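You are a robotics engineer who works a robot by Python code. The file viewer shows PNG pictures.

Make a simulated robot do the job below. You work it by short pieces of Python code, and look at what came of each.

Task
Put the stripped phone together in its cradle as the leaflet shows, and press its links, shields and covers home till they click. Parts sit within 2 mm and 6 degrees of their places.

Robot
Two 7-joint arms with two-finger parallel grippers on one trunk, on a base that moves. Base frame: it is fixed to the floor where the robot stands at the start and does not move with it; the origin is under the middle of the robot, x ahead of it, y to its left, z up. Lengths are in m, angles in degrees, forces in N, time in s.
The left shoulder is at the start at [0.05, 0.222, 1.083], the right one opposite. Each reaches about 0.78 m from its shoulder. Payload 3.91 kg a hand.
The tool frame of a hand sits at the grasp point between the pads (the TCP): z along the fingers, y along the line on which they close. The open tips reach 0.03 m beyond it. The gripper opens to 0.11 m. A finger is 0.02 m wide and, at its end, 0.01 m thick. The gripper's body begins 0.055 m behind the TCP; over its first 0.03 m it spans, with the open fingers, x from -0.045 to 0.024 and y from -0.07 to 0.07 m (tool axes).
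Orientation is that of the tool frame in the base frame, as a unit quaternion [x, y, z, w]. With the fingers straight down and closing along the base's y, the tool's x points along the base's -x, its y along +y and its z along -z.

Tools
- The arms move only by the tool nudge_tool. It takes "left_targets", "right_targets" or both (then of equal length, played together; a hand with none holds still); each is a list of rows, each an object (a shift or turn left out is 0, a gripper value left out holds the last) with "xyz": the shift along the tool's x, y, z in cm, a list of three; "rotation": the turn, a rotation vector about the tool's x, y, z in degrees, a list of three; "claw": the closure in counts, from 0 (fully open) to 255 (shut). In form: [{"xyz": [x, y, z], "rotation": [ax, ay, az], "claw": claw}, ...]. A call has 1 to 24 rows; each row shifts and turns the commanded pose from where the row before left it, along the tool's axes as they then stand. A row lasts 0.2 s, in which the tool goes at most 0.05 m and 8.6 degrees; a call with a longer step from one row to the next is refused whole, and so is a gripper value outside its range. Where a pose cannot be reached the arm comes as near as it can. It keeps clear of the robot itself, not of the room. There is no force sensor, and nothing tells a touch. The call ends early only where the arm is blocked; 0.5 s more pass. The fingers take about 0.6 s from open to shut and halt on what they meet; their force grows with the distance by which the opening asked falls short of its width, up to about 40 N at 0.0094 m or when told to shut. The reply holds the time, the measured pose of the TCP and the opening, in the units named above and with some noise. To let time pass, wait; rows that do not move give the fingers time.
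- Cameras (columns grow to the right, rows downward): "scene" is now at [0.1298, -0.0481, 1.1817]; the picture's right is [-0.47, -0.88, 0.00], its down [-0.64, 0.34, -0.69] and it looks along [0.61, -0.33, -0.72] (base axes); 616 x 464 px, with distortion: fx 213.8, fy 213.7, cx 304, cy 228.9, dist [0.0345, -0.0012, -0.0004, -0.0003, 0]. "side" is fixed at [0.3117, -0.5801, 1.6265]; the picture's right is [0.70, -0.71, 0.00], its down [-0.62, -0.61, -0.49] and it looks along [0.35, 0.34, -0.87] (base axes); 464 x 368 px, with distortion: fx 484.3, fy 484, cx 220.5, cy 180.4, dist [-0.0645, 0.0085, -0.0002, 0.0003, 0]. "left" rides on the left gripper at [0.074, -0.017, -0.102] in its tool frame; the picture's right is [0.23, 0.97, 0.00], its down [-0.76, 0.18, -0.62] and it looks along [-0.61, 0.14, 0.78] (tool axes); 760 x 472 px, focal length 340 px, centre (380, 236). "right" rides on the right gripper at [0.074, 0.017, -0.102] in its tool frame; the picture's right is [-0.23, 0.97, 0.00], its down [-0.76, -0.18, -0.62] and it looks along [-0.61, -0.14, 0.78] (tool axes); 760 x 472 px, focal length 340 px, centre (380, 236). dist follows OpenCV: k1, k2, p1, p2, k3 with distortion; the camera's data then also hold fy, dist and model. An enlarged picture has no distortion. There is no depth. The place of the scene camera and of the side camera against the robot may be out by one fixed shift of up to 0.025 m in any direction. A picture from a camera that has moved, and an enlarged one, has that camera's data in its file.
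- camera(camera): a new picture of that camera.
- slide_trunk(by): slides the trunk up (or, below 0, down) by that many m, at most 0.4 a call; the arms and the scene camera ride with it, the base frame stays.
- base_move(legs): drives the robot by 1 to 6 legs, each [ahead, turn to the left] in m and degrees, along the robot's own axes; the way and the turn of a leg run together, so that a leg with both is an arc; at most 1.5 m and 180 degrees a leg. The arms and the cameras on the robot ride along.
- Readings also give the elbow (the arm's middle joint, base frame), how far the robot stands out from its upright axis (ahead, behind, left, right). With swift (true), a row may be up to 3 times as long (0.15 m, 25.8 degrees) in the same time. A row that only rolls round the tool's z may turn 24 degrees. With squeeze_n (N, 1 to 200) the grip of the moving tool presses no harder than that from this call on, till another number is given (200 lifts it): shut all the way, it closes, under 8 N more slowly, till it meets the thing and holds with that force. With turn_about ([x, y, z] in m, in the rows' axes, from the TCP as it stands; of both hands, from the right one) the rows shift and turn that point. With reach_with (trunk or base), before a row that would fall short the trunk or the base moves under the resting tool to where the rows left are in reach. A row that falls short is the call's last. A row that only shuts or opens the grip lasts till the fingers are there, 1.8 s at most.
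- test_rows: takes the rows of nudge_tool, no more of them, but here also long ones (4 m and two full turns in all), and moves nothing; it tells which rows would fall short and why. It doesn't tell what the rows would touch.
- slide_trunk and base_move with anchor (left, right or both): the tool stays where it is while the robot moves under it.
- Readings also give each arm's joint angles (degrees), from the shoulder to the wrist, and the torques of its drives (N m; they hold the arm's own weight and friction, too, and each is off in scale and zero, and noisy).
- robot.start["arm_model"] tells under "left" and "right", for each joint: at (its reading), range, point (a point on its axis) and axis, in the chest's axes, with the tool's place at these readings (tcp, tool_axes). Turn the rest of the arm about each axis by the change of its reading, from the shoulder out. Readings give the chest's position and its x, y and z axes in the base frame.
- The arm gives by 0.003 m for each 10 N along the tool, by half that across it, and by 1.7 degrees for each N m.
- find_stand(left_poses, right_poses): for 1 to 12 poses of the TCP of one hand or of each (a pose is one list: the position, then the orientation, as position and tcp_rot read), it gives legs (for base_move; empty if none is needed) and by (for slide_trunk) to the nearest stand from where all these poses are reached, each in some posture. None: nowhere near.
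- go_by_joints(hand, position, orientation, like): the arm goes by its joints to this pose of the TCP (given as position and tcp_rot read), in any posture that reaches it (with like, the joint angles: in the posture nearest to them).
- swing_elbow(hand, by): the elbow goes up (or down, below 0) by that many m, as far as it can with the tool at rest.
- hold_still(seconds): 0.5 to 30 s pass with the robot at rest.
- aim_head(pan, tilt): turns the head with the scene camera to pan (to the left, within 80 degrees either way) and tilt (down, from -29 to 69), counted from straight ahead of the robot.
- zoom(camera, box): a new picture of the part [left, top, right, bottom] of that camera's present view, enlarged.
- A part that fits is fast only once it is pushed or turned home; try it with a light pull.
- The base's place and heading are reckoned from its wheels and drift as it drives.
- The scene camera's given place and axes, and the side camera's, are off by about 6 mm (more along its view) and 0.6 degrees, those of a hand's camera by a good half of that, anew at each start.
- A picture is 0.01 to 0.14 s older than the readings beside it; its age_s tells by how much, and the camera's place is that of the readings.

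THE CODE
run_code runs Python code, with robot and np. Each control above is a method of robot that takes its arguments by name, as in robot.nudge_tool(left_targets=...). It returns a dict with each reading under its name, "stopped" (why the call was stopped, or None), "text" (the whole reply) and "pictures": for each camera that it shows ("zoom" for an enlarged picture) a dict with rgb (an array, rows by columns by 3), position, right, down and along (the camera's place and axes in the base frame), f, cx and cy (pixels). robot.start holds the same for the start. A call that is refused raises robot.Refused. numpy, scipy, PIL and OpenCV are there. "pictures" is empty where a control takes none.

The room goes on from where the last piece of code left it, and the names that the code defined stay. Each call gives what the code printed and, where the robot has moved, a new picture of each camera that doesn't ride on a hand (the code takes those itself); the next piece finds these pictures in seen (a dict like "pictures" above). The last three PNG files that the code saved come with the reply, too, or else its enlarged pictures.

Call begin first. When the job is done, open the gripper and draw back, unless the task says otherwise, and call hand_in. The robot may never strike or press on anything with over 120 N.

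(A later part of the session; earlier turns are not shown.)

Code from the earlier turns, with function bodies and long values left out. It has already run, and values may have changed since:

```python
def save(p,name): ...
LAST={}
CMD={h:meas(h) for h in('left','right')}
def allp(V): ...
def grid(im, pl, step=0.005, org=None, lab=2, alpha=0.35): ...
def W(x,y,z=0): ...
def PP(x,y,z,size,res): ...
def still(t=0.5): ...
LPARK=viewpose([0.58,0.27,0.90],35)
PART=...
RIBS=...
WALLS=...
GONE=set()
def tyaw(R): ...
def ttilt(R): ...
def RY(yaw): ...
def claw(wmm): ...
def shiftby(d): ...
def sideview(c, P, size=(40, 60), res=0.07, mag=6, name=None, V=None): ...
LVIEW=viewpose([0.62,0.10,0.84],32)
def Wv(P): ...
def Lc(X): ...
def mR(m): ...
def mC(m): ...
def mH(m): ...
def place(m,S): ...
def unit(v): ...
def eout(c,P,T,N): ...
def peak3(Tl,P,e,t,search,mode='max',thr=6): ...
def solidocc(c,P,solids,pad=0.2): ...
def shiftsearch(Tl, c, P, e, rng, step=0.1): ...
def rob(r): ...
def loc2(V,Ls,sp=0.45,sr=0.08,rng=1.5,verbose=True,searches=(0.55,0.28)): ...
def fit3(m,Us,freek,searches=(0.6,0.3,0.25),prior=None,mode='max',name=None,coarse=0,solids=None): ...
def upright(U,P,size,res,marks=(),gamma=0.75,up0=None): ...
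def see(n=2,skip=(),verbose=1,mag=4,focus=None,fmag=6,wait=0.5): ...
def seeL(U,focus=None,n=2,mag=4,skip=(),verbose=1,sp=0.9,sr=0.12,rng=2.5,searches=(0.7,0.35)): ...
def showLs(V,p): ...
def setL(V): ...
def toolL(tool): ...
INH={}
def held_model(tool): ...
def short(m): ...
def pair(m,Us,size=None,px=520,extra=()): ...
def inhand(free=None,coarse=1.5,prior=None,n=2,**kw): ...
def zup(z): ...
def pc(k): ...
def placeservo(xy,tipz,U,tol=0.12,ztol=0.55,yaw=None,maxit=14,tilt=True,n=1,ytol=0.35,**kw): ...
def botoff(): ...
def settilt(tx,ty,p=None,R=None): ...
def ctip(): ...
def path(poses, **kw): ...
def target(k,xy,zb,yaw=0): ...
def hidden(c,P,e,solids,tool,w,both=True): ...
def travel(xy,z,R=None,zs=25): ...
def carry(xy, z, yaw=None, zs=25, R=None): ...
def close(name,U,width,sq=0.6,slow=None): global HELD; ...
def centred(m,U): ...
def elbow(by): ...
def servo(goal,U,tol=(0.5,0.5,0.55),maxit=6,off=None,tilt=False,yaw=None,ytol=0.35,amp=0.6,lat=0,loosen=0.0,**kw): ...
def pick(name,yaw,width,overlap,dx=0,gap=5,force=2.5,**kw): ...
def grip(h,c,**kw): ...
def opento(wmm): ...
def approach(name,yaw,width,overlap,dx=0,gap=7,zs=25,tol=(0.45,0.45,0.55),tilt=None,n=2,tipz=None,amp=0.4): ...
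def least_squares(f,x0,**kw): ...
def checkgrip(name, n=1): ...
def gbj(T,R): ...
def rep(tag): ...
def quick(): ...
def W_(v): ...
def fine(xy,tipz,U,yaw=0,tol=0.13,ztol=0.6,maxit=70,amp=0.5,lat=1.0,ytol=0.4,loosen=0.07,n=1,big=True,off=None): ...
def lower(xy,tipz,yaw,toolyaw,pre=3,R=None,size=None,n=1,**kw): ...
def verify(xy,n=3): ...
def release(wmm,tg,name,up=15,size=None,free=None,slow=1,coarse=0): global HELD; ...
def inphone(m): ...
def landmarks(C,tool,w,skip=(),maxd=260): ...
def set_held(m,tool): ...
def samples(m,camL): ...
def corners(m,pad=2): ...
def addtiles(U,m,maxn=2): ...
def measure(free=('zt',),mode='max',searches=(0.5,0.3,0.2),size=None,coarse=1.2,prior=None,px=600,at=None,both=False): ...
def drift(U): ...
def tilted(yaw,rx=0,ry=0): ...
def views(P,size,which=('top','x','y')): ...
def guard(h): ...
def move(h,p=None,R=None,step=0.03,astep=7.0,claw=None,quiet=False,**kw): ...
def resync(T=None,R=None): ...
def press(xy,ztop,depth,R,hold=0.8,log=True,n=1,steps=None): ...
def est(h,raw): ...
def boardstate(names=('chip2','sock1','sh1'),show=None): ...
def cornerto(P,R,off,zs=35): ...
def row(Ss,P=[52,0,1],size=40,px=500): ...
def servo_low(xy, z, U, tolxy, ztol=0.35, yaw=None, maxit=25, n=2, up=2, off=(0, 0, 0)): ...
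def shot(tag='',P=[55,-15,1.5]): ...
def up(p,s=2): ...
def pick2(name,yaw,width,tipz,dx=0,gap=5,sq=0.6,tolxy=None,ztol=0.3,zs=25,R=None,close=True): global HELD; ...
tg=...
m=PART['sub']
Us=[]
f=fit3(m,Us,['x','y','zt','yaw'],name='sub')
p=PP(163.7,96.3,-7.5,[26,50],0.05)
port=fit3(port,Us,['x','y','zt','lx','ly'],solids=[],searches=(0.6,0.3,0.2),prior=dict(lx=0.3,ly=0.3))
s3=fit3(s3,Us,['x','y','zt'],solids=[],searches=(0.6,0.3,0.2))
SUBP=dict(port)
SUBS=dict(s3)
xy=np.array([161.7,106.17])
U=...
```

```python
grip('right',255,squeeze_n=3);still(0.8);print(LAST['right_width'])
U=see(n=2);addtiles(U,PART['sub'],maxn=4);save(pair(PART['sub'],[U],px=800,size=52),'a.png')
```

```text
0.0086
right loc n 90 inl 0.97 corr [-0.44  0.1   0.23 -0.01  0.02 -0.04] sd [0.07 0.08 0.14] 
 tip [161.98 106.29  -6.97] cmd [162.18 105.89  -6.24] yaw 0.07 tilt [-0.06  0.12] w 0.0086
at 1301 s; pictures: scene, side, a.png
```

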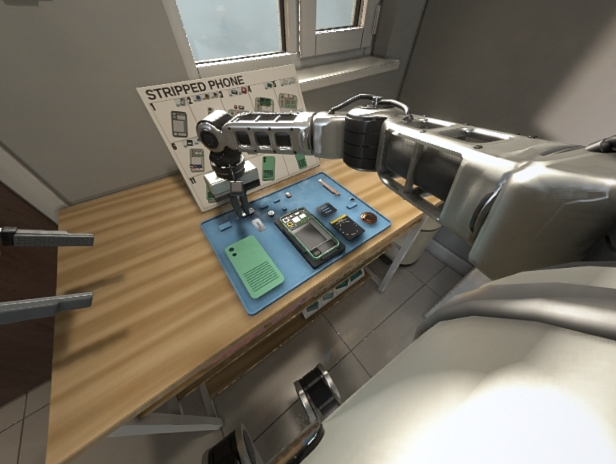

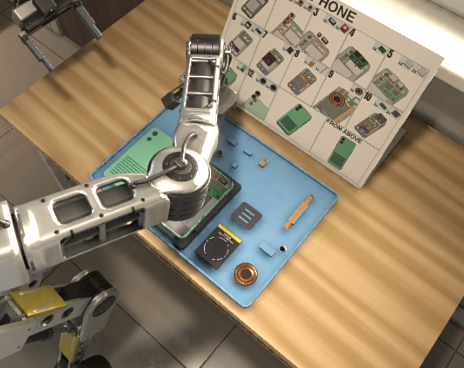

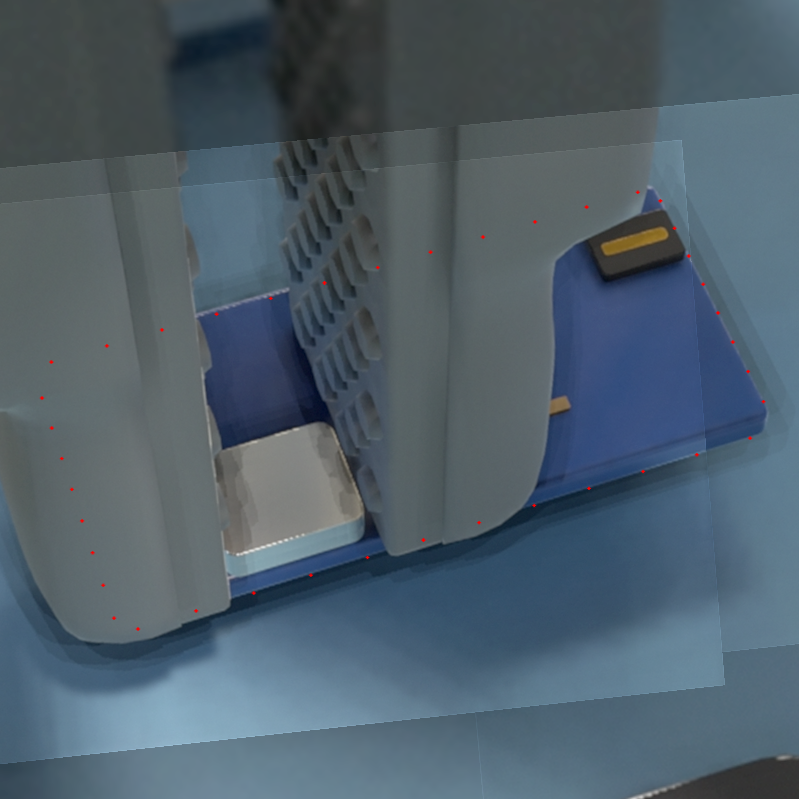

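```python
HELD='sub';set_held(PART['sub'],U['tool']);print(INH['off'])
path([(ctip()+[0,0,3],CMD['right'][1],3)]);still(1.0)
U=see(n=2);h=held_model(U['tool']);addtiles(U,h,maxn=4);a=pair(h,[U],px=700,size=52);print(short(h))
g=fit3(h,[U],['x','y','yaw'],name='sub',searches=(0.6,0.3));print(short(g))
still(3.0)
U=see(n=2);h=held_model(U['tool']);addtiles(U,h,maxn=4);b=pair(h,[U],px=700,size=52)
g=fit3(h,[U],['x','y','yaw'],name='sub',searches=(0.6,0.3));print(short(g))
save(np.hstack([a,b]),'a.png')
```

```text
[ -1.8029 -10.0388   1.761 ]
right loc n 83 inl 0.95 corr [-0.42 -0.12 -0.11 -0.    0.02 -0.05] sd [0.08 0.1  0.17] 
 tip [162.59 106.07  -3.61] cmd [162.18 105.89  -3.24] yaw 0.05 tilt [-0.07  0.13] w 0.0086
x=164.40 y=96.04 zt=-4.25 yaw=-0.01 rx=0.01 ry=0.00 zb=-6.55 n[40, 27, 39, 39, 40, 35] inl[37, 26, 37, 29, 26, 21] sd[0.02, 0.02, 0.06, 0.1, 0.06, 0.06, 0.06]
x=164.52 y=96.14 zt=-4.25 yaw=0.03 rx=0.01 ry=0.00 zb=-6.55 n[14] inl[14] sd[0.06, 0.05, 0.23]
right loc n 85 inl 0.93 corr [-0.4  -0.13 -0.04 -0.01  0.03 -0.04] sd [0.07 0.09 0.16] 
 tip [162.59 106.05  -3.54] cmd [162.18 105.89  -3.24] yaw 0.06 tilt [-0.07  0.12] w 0.0086
x=164.53 y=96.12 zt=-4.18 yaw=0.06 rx=-0.00 ry=0.01 zb=-6.48 n[14] inl[14] sd[0.06, 0.05, 0.23]
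at 1307 s; pictures: scene, side, a.png
```

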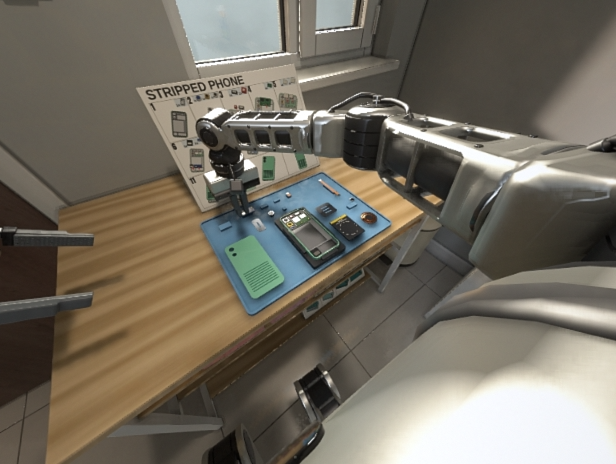

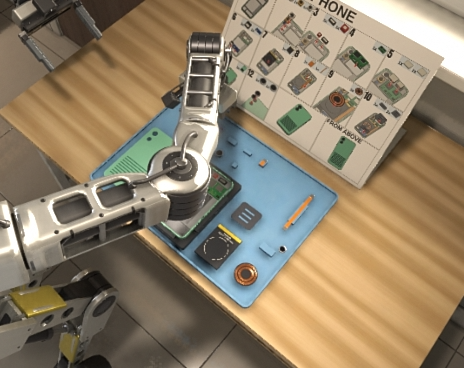

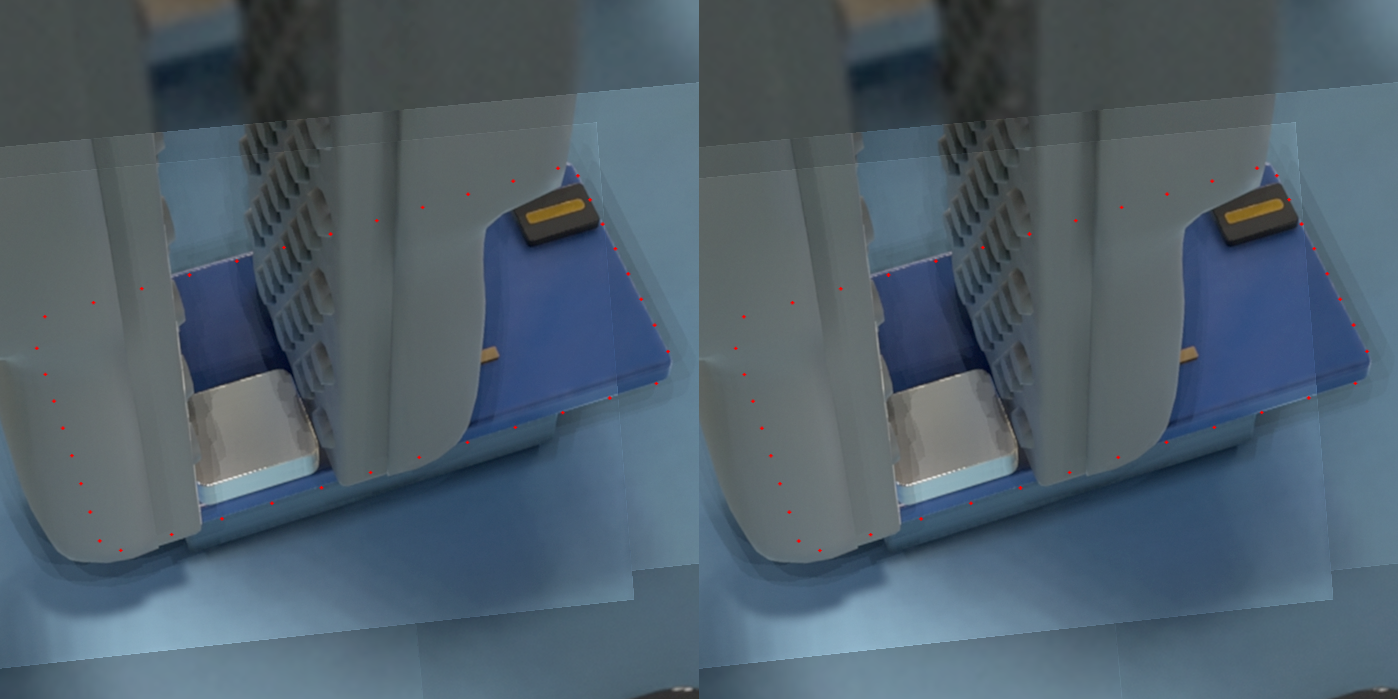

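```python
zup(26);travel((55,0),26,RY(0));move('left',*LVIEW)
def measure2(free,at=None,size=None,px=650,searches=(0.5,0.3,0.2),coarse=1.0,prior=None,mode='max',maxn=4,Rt=None):
    if at is not None: travel(at[:2],at[2],RY(at[3]) if Rt is None else Rt)
    U=see(n=2);V=seeL(U,n=1);m=held_model(U['tool']);addtiles(U,m,maxn=maxn);addtiles(V,m,maxn=maxn)
    f=fit3(m,[U,V],list(free),name=HELD,mode=mode,searches=searches,coarse=coarse,prior=dict(dict(rx=2,ry=2,yaw=1,t=0.25),**(prior or {})))
    print('pred',short(m).split(' n[')[0]);print('fit ',short(f),'t=%.2f'%f['t'],'sticks out %.2f'%(U['tip'][2]-f['zt']+f['t']));save(pair(f,[U,V],size=size,px=px),'a.png');return U,V,f
U,V,f=measure2(['x','y','zt','yaw','rx','ry','t'],at=(55,0,26,-90))
```

```text
right loc n 310 inl 0.94 corr [-0.09 -0.12 -0.23  0.01  0.03 -0.34] sd [0.02 0.03 0.07] 
 tip [53.92 -0.41 25.8 ] cmd [55. -0. 26.] yaw -90.29 tilt [-0.1   0.15] w 0.0086
left loc n 328 inl 0.84 corr [ 0.35 -0.48 -1.2   0.04 -0.12 -0.06] sd [0.4  0.27 0.2 ] 
pred x=43.87 y=-2.16 zt=25.20 yaw=-90.35 rx=0.09 ry=0.22 zb=22.90
fit  x=43.93 y=-2.27 zt=25.27 yaw=-90.37 rx=-0.54 ry=0.21 zb=23.16 n[15, 28] inl[14, 26] sd[0.04, 0.07, 0.07, 0.22, 0.42, 0.14, 0.12] t=2.12 sticks out 2.65
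at 1315 s; pictures: scene, side, a.png
```

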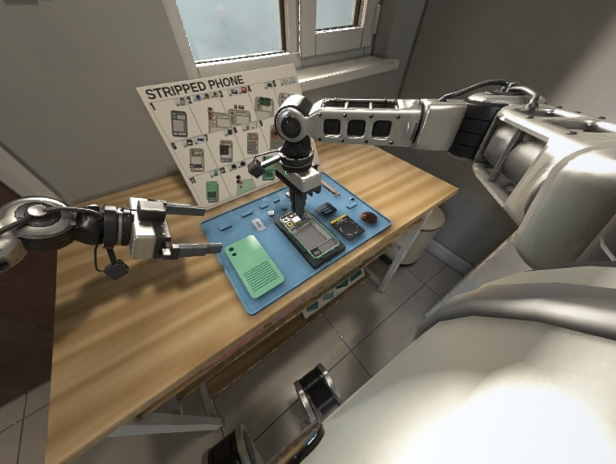

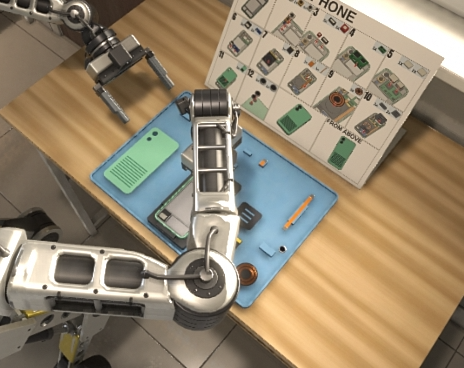

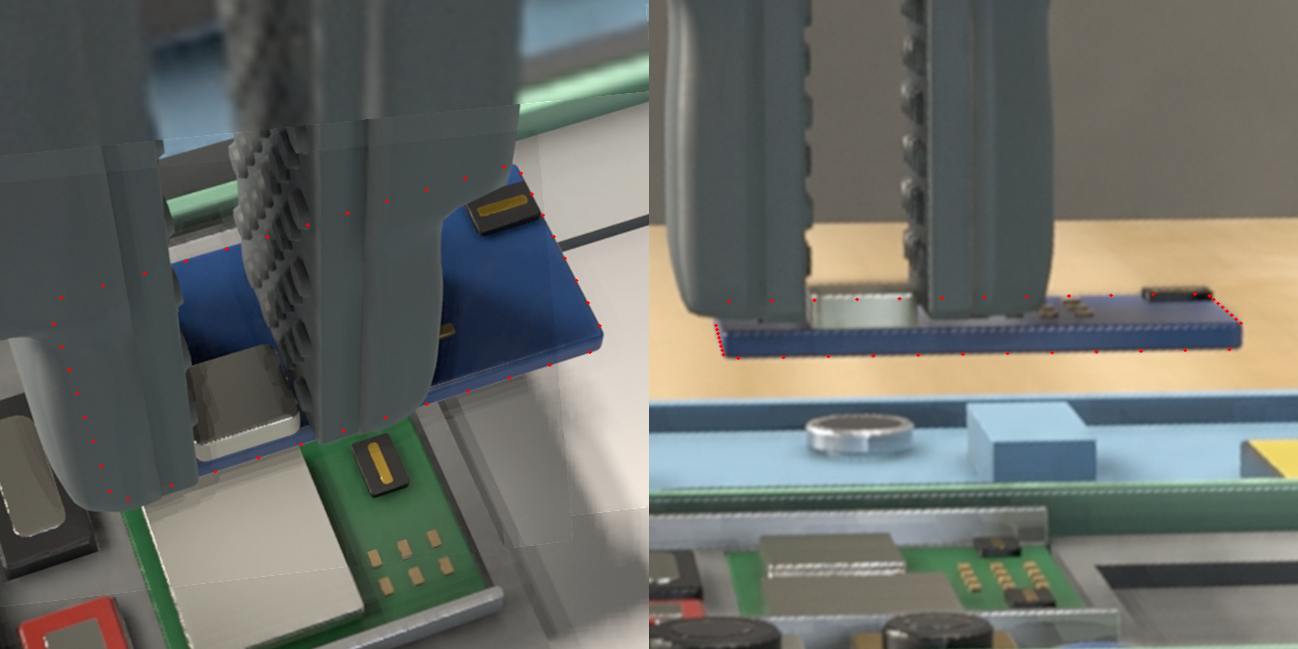

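```python
set_held(f,U['tool']);print(INH['off'])
xy=np.array(pc('sub')[:2])+[0.1,0];print(xy)
U=lower(xy,3.5,0,0,n=2,tol=0.16,ztol=0.42,ytol=0.3,pre=3,size=56)
U,e=verify(xy)
h=held_model(U['tool']);addtiles(U,h,maxn=4);V=seeL(U,n=1);save(pair(h,[U,V],size=56,px=700),'a.png');print(LAST['right_joint angles'])
g=fit3(h,[U],['x','y','yaw'],name='sub',searches=(0.6,0.3));print(short(h));print(short(g))
```

```text
[-1.92   -9.9801  1.6   ]
[-56.7089  -5.3471]
  servo 2 ok err [-0.18  0.56  0.01] yawerr 0.39 tip [-58.39   4.08   6.48] tilt [-0.1 -0. ] n 111 inl 0.89 sd [0.05 0.03 0.09] 
  fine 30 ok err [0.04 0.04 0.26] yawerr 0.02 tip [-58.67   4.61   3.24] tilt [-0.2 -0.2] n 93 inl 0.90 sd [0.06 0.03 0.1 ] 
now x=-56.75 y=-5.38 zt=2.73 yaw=-0.02 rx=-0.34 ry=-0.53 zb=0.61 | drift along x -0.01 n[14] inl[14] sd[0.05]
verify err [0.06 0.05] bottom z 0.61 sd [0.06 0.03 0.1 ]
left loc n 376 inl 0.89 corr [-0.51 -0.74 -1.46  0.   -0.17  0.08] sd [0.3  0.25 0.21] 
[68.7, 66.2, -85.3, 124.8, 74.4, -83.0, 55.3]
x=-56.77 y=-5.39 zt=2.73 yaw=-0.04 rx=-0.37 ry=-0.53 zb=0.61 n[15, 28] inl[14, 26] sd[0.04, 0.07, 0.07, 0.22, 0.42, 0.14, 0.12]
x=-56.77 y=-5.94 zt=2.73 yaw=-0.12 rx=-0.37 ry=-0.53 zb=0.61 n[14] inl[14] sd[0.05, 0.05, 0.21]
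at 1370 s; pictures: scene, side, a.png
```

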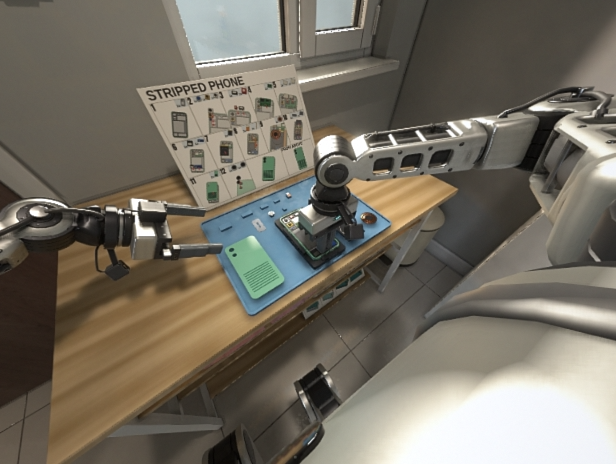

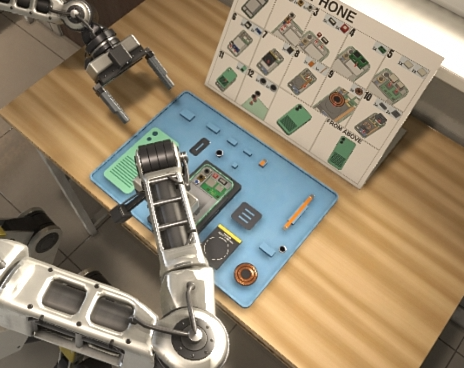

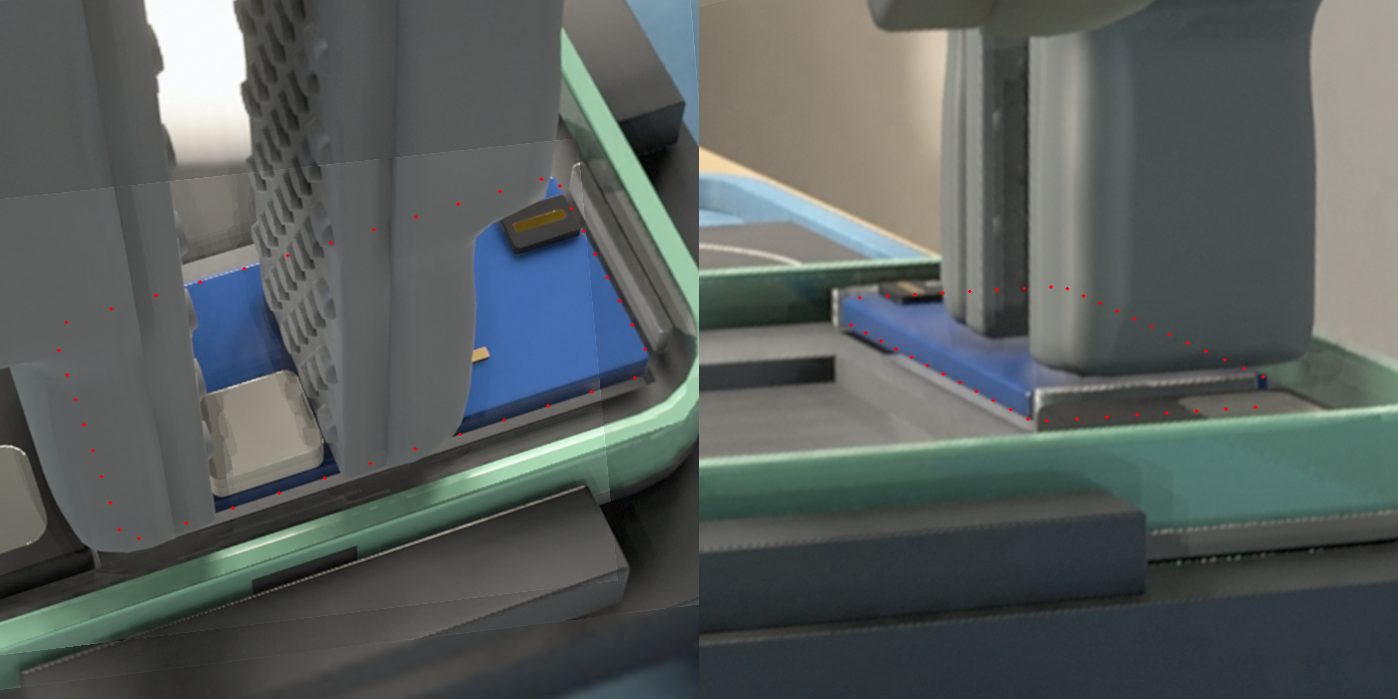

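```python
tg=target('sub',xy,-2.1,0);GONE.add('sub')
grip('right',claw(13),squeeze_n=1);still(1.0);print(LAST['right_width']);shiftby([0,0,20]);HELD=None;PART['sub']=tg
opento(110)
Us=views([-56.8,-5.4,0],(22,46),which=('top','y'))
s3=fit3(dict(SUBS,x=xy[0]+5.06,y=xy[1]-18.5,zt=1.05),Us,['x','y','zt'],solids=RIBS+WALLS,searches=(0.8,0.3,0.2),mode='first');print(short(s3))
po=fit3(dict(SUBP,x=xy[0]-6.12,y=xy[1]+9.91,zt=2.8),Us,['x','y','zt'],solids=RIBS+WALLS,searches=(0.8,0.3,0.2));print(short(po))
p=PP(-56.8,4,0,[34,78],0.06);save(grid(p.warp(allp(Us[0])),p,0.002,W(0,0),1,0.12),'a.png');save(pair(tg,Us[1:],px=700,size=56),'b.png')
```

```text
0.0126
right loc n 194 inl 0.89 corr [ 0.57 -0.29 -0.4  -0.05 -0.02  0.04] sd [0.04 0.05 0.07] 
 tip [-34.91 -18.11  35.77] cmd [-34.8 -17.4  35. ] yaw 0.01 tilt [-23.29  -0.12] w 0.1101
right loc n 288 inl 0.95 corr [-0.38 -0.27 -0.41  0.02 -0.05 -0.  ] sd [0.03 0.03 0.06] 
 tip [-57.05 -11.22  33.76] cmd [-56.8 -10.4  35. ] yaw -90.08 tilt [0.1  0.05] w 0.1101
left loc n 410 inl 0.91 corr [-0.47 -0.67 -1.3   0.03 -0.15  0.08] sd [0.3  0.24 0.19] 
x=-51.88 y=-24.18 zt=1.13 yaw=0.00 zb=0.23 n[16, 16, 11] inl[7, 12, 11] sd[0.04, 0.05, 0.05]
x=-62.84 y=4.45 zt=2.99 yaw=0.00 zb=0.99 n[16, 11, 8] inl[11, 8, 7] sd[0.05, 0.04, 0.05]
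at 1379 s; pictures: scene, side, a.png, b.png
```

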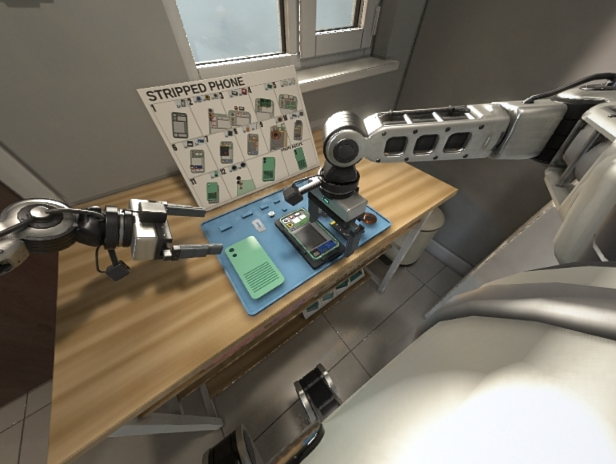

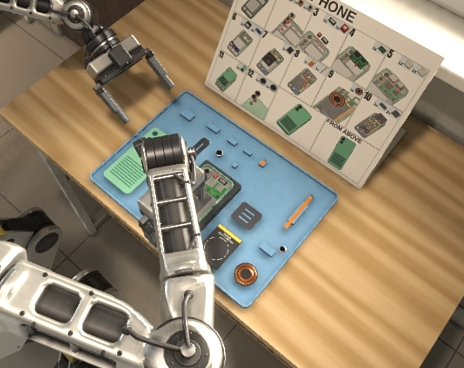

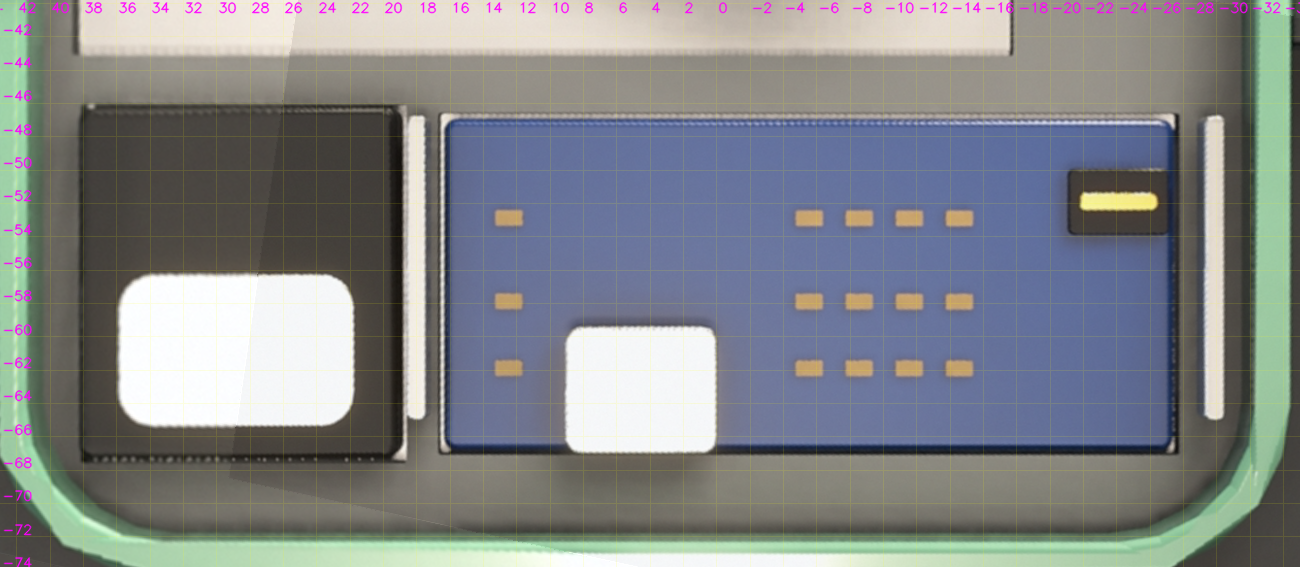

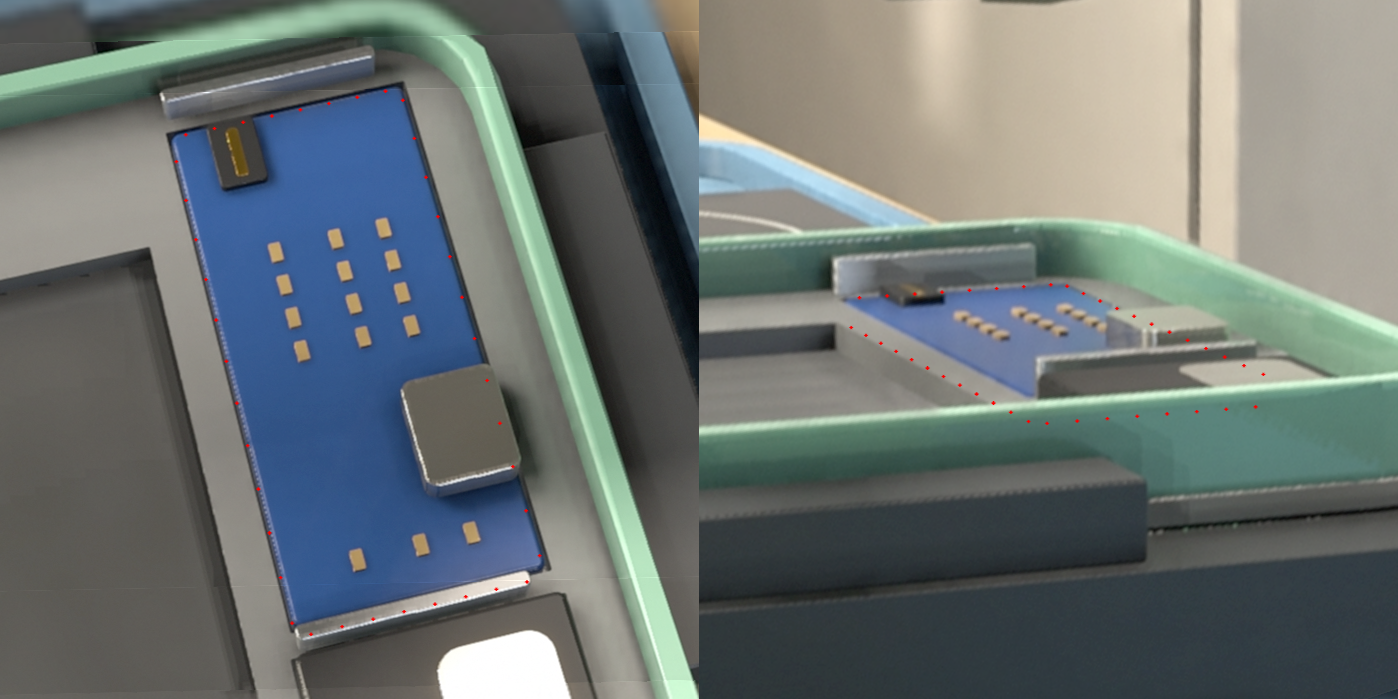

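```python
PART['sock3']=dict(SUBS,x=-51.85,y=-24.05,zt=1.08,sg=0.12);PART['port']=dict(SUBP,x=-62.84,y=4.45,zt=2.8,t=2.7)
GONE.update(['sock3','port'])
PART['sub'].update(x=-56.8,y=-5.45,zt=0.05)
U=pick2('bat',-90,73.7,-5.48-2.6,dx=4,gap=6,sq=1.3)
```

```text
right loc n 96 inl 0.88 corr [-0.3  -0.24 -0.19  0.01 -0.01  0.09] sd [0.05 0.03 0.09] 
 tip [-37.12 -95.37   1.49] cmd [-35.88 -94.37   2.52] yaw -89.96 tilt [-0.14 -0.15] w 0.0799
  servo 4 ok err [ 0.23 -0.04  0.01] yawerr -0.03 tip [-36.11 -94.34  -2.99] tilt [-0.2 -0.2] n 91 inl 0.88 sd [0.04 0.03 0.12] 
  low 15 True err [ 0.28  0.5  -0.11] yawerr -0.05 tip [-36.16 -94.88  -7.97] tilt [ 0.2 -0.1] inl 0.89 sd [0.04 0.03 0.13]
w 0.0736 off [ 4.5  -0.05 -0.13]
at 1414 s; pictures: scene, side, b.png
```

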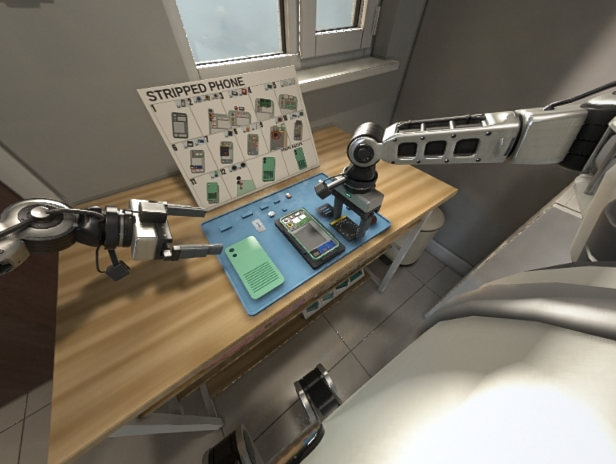

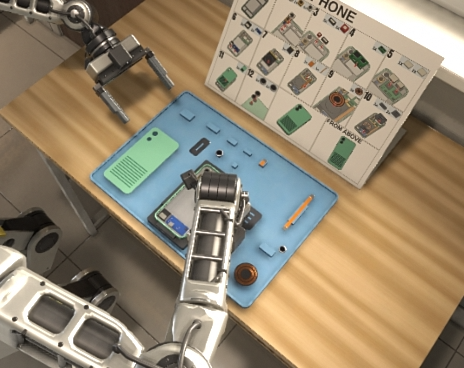

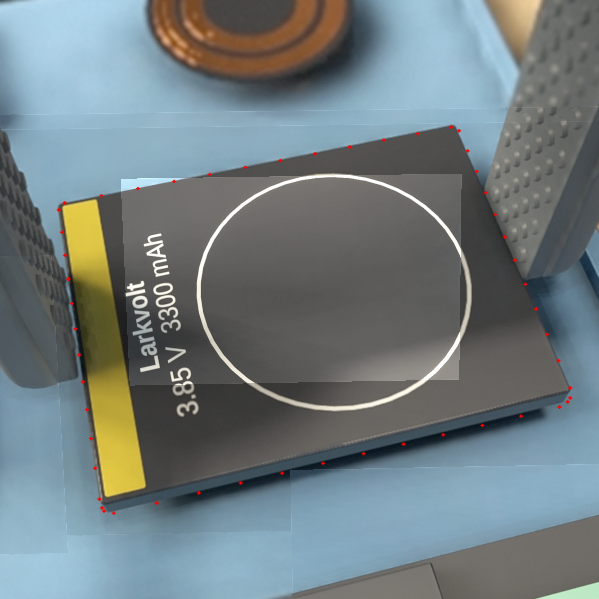

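```python
path([(ctip()+[0,0,4],CMD['right'][1],3)]);still(1.0)
U=see(n=2);h=held_model(U['tool']);addtiles(U,h,maxn=4);g=fit3(h,[U],['zt','rx'],name='bat',searches=(0.8,0.3));print(short(h));print(short(g),LAST['right_width'])
if abs(g['zt']-h['zt'])<0.7 and abs(g['rx']-h['rx'])<1.5:
    U,V,f=measure2(['x','y','zt','yaw','rx','ry','t'],at=(0,5,26,-90),maxn=6,px=750)
```

```text
right loc n 68 inl 0.88 corr [-0.36 -0.54 -0.1  -0.03  0.05  0.11] sd [0.05 0.03 0.11] 
 tip [-36.46 -94.88  -4.57] cmd [-36.03 -93.5   -3.72] yaw -89.91 tilt [ 0.11 -0.04] w 0.0736
x=-36.52 y=-90.38 zt=-2.08 yaw=0.02 rx=0.03 ry=0.06 zb=-6.81 n[52, 47, 46, 39, 35, 37] inl[52, 34, 37, 24, 19, 23] sd[0.01, 0.02, 0.04, 0.08, 0.03, 0.03, 0.04]
x=-36.52 y=-90.38 zt=-1.41 yaw=0.02 rx=0.95 ry=0.06 zb=-6.14 n[39] inl[21] sd[0.08, 0.19] 0.0736
right loc n 210 inl 0.86 corr [ 0.25 -0.79  0.97 -0.08  0.03  0.05] sd [0.04 0.03 0.04] 
 tip [-2.59  4.26 25.65] cmd [ 0.  5. 26.] yaw -90.04 tilt [-0.02 -0.09] w 0.0736
left loc n 353 inl 0.93 corr [-0.55 -0.54 -1.1   0.06 -0.15  0.11] sd [0.31 0.26 0.21] 
pred x=-2.64 y=8.77 zt=28.13 yaw=-0.11 rx=-0.02 ry=0.19 zb=23.41
fit  x=-2.50 y=8.31 zt=27.81 yaw=0.09 rx=-0.04 ry=0.42 zb=23.37 n[48, 43] inl[48, 42] sd[0.03, 0.03, 0.05, 0.06, 0.1, 0.06, 0.09] t=4.44 sticks out 2.28
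at 1419 s; pictures: scene, side, a.png
```

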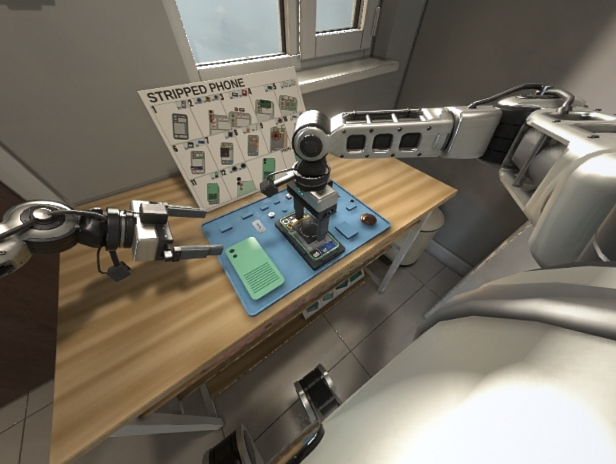

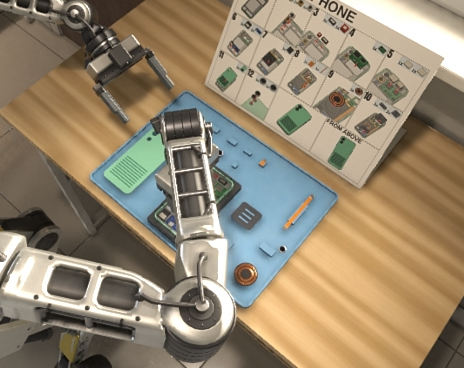

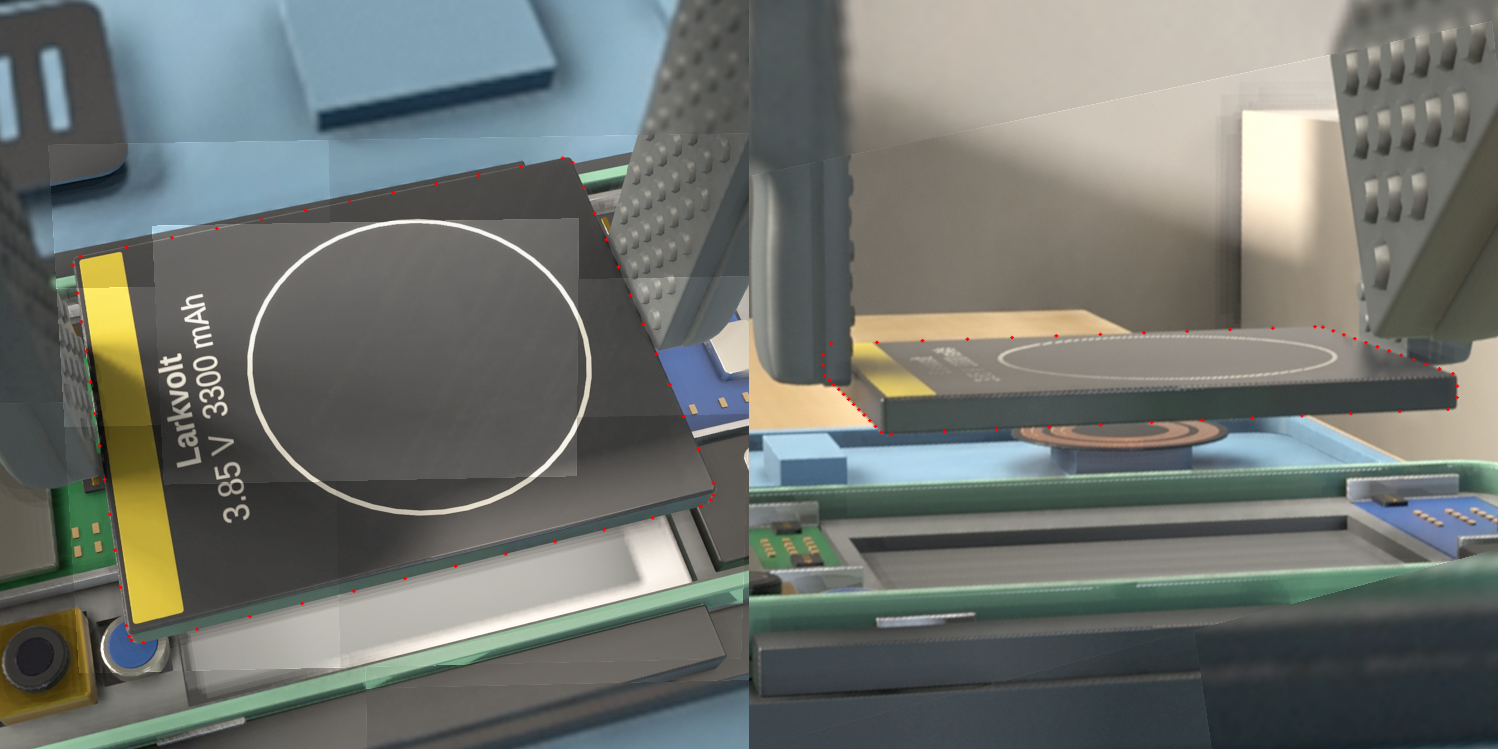

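```python
set_held(f,U['tool']);print(INH['off'])
resync([-5.9,6.4,22],RY(-90))
xy=np.array(pc('bat')[:2]);print(xy)
U=lower(xy,3.2,0,-90,n=3,tol=0.13,ztol=0.5,ytol=0.16,pre=3,size=100,amp=0.3)
U,e=verify(xy)
h=held_model(U['tool']);addtiles(U,h,maxn=6);V=seeL(U,n=1);addtiles(V,h,maxn=4);save(pair(h,[U,V],size=100,px=750),'a.png');print(short(h))
```

```text
[4.0508 0.0841 0.0513]
resync [72.6, 59.5, -84.2, 113.7, 78.1, -85.2, 140.4] None
[-5.8924 10.4272]
  servo 2 ok err [ 0.23  0.07 -0.22] yawerr -0.12 tip [-6.21  6.31  6.42] tilt [-0.  -0.1] n 242 inl 0.90 sd [0.03 0.02 0.04] 
  fine 5 ok err [ 0.07 -0.06 -0.4 ] yawerr -0.14 tip [-6.03  6.46  3.6 ] tilt [-0.3 -0.5] n 254 inl 0.91 sd [0.03 0.02 0.03] 
now x=-5.95 y=10.51 zt=5.74 yaw=0.14 rx=-0.43 ry=0.72 zb=1.30 | drift along y 0.01 n[44] inl[34] sd[0.03]
verify err [0.06 0.  ] bottom z 1.31 sd [0.03 0.02 0.03]
left loc n 301 inl 0.93 corr [-0.5  -0.27 -1.12  0.06 -0.14  0.1 ] sd [0.33 0.43 0.29] 
x=-5.94 y=10.44 zt=5.75 yaw=0.13 rx=-0.43 ry=0.72 zb=1.31 n[48, 43] inl[48, 42] sd[0.03, 0.03, 0.05, 0.06, 0.1, 0.06, 0.09]
at 1432 s; pictures: scene, side, a.png
```

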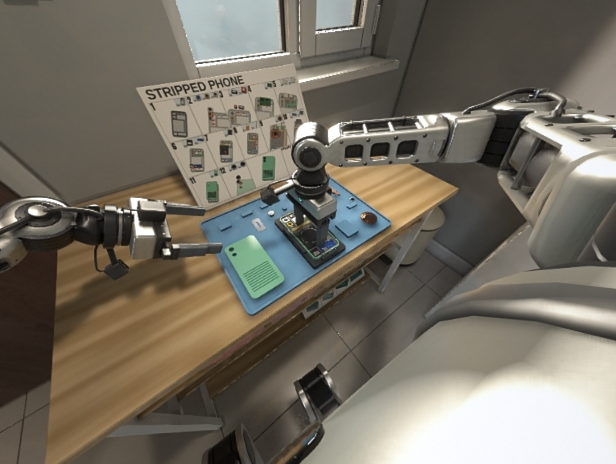

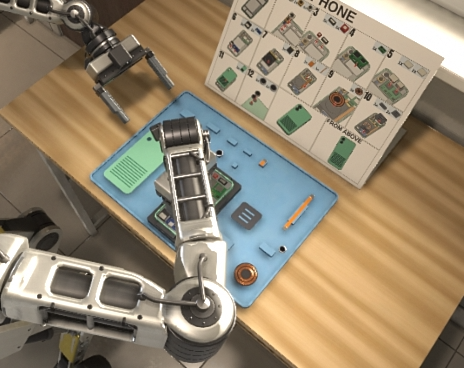

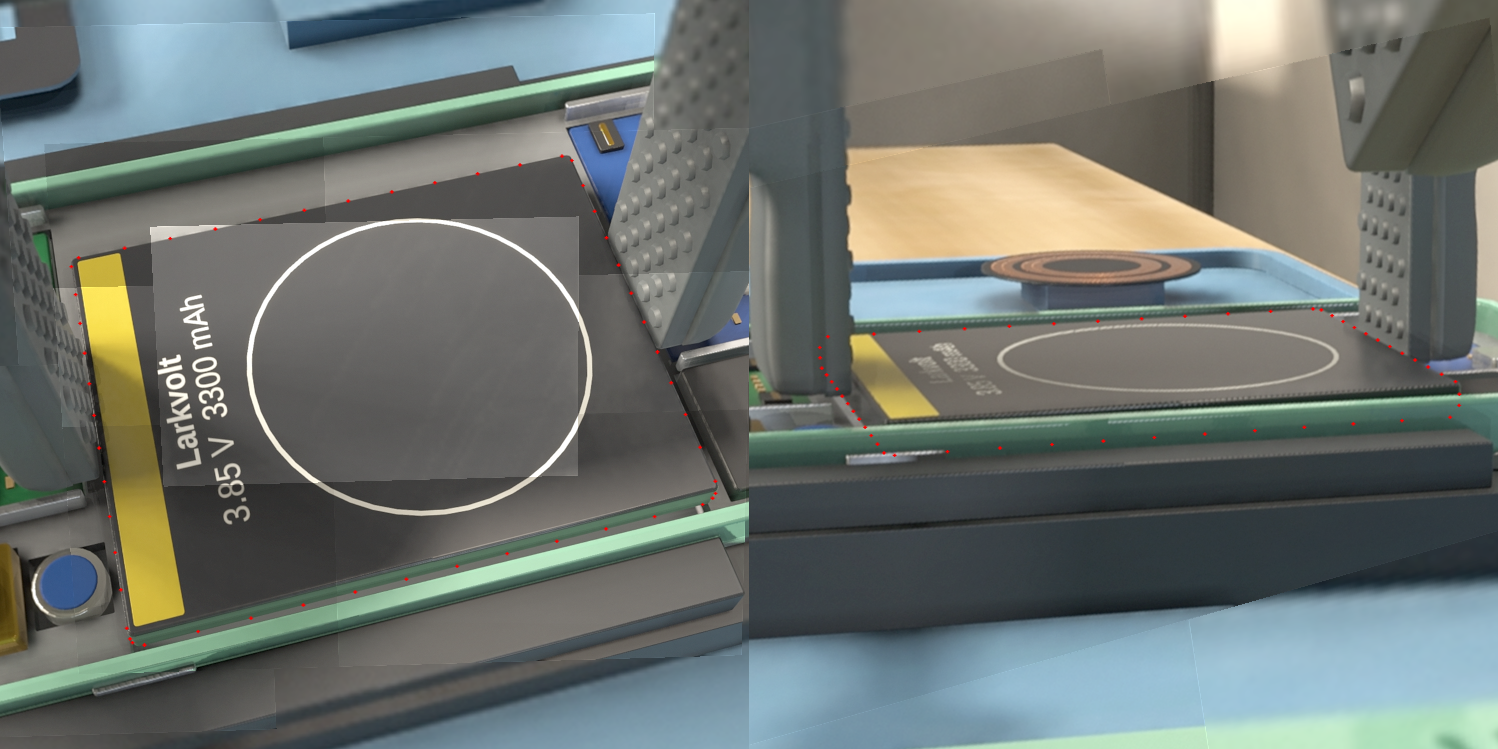

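```python
for i in range(2):
    path([(ctip()+[0,0,-1],CMD['right'][1],1)]);U,e=verify(xy);print(U['tip'].round(2),short(held_model(U['tool'])).split(' n[')[0])
    if np.abs(e).max()>0.22 or U['tip'][2]<1.9: break
```

```text
verify err [0.04 0.01] bottom z 0.12 sd [0.02 0.02 0.03]
[-6.    6.39  2.43] x=-5.92 y=10.44 zt=4.57 yaw=0.12 rx=-0.42 ry=0.74 zb=0.12
verify err [ 0.04 -0.06] bottom z -1.07 sd [0.02 0.02 0.03]
[-6.    6.46  1.24] x=-5.92 y=10.51 zt=3.38 yaw=0.13 rx=-0.42 ry=0.74 zb=-1.07
at 1433 s; pictures: scene, side, 5322_zoom.png, 5323_zoom.png, 5324_zoom.png
```

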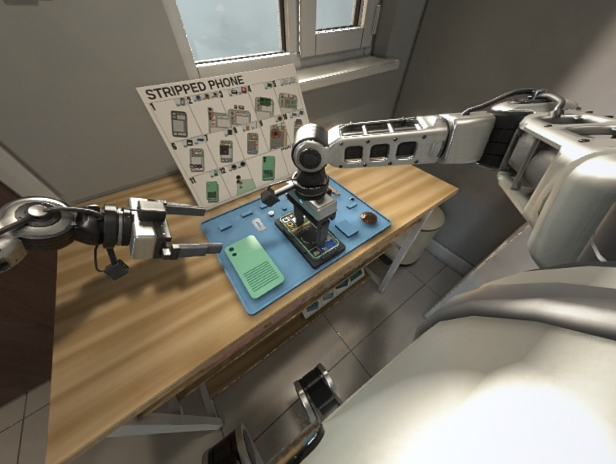

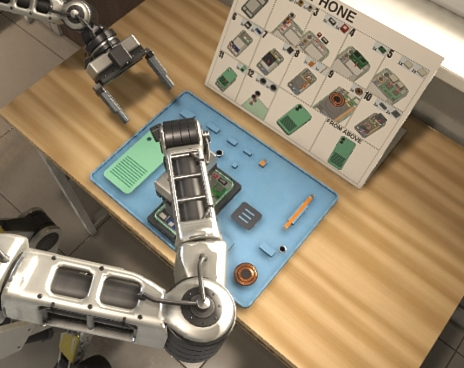

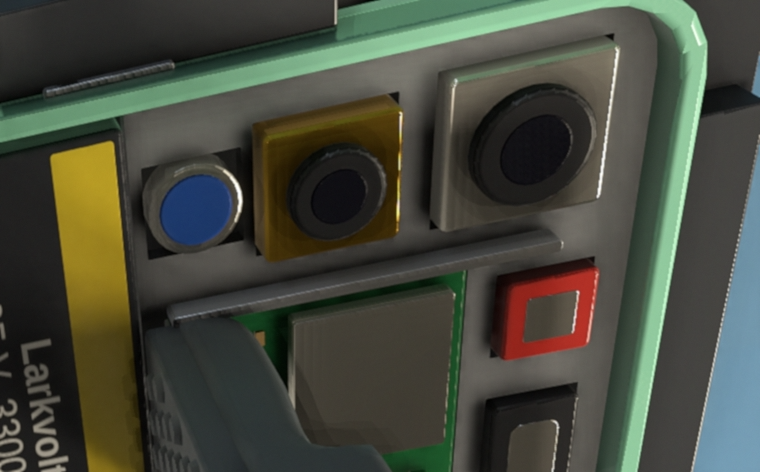

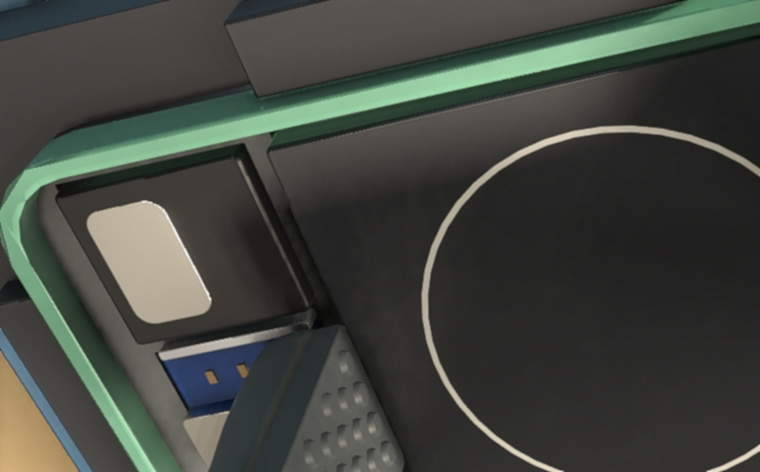

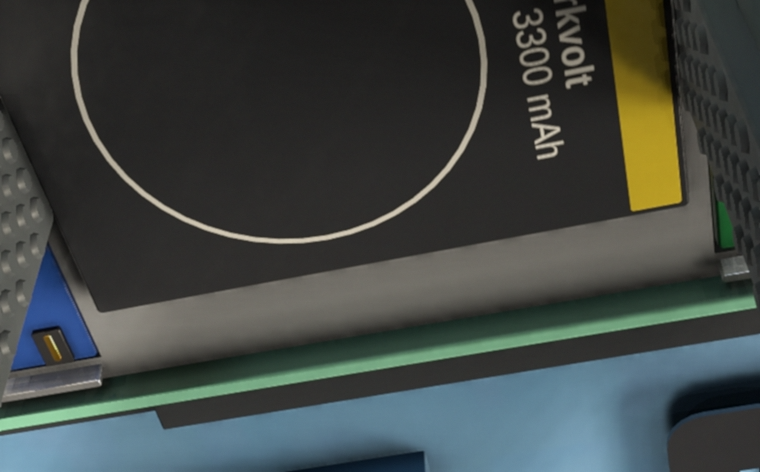

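```python
PART['bat']['t']=4.44
tg=target('bat',xy,-2.15,0)
grip('right',claw(78),squeeze_n=2);still(1.0);print(LAST['right_width']);shiftby([0,0,25]);HELD=None;PART['bat']=tg
opento(110)
U=see(n=3);V=seeL(U,n=2,focus=mC(tg));addtiles(U,tg,maxn=6);addtiles(V,tg,maxn=4)
f=fit3(dict(tg,t=2.3),[U,V],['x','y','zt','yaw','rx','ry'],name='bat',searches=(0.6,0.3));print(short(f))
save(pair(f,[U,V],size=100,px=750),'a.png')
```

```text
0.0787
right loc n 331 inl 0.94 corr [ 0.26  0.01 -0.02 -0.02  0.03  0.04] sd [0.03 0.03 0.03] 
 tip [-7.03  6.63 25.4 ] cmd [-5.16  7.11 26.03] yaw -90.05 tilt [-0.27 -0.53] w 0.1095
left loc n 401 inl 0.94 corr [-0.44 -0.2  -1.05  0.07 -0.13  0.09] sd [0.31 0.27 0.21] 
x=-6.06 y=10.00 zt=1.86 yaw=-0.21 rx=0.59 ry=0.65 zb=-0.44 n[45, 17] inl[32, 9] sd[0.04, 0.05, 0.08, 0.09, 0.15, 0.11]
at 1437 s; pictures: scene, side, a.png
```

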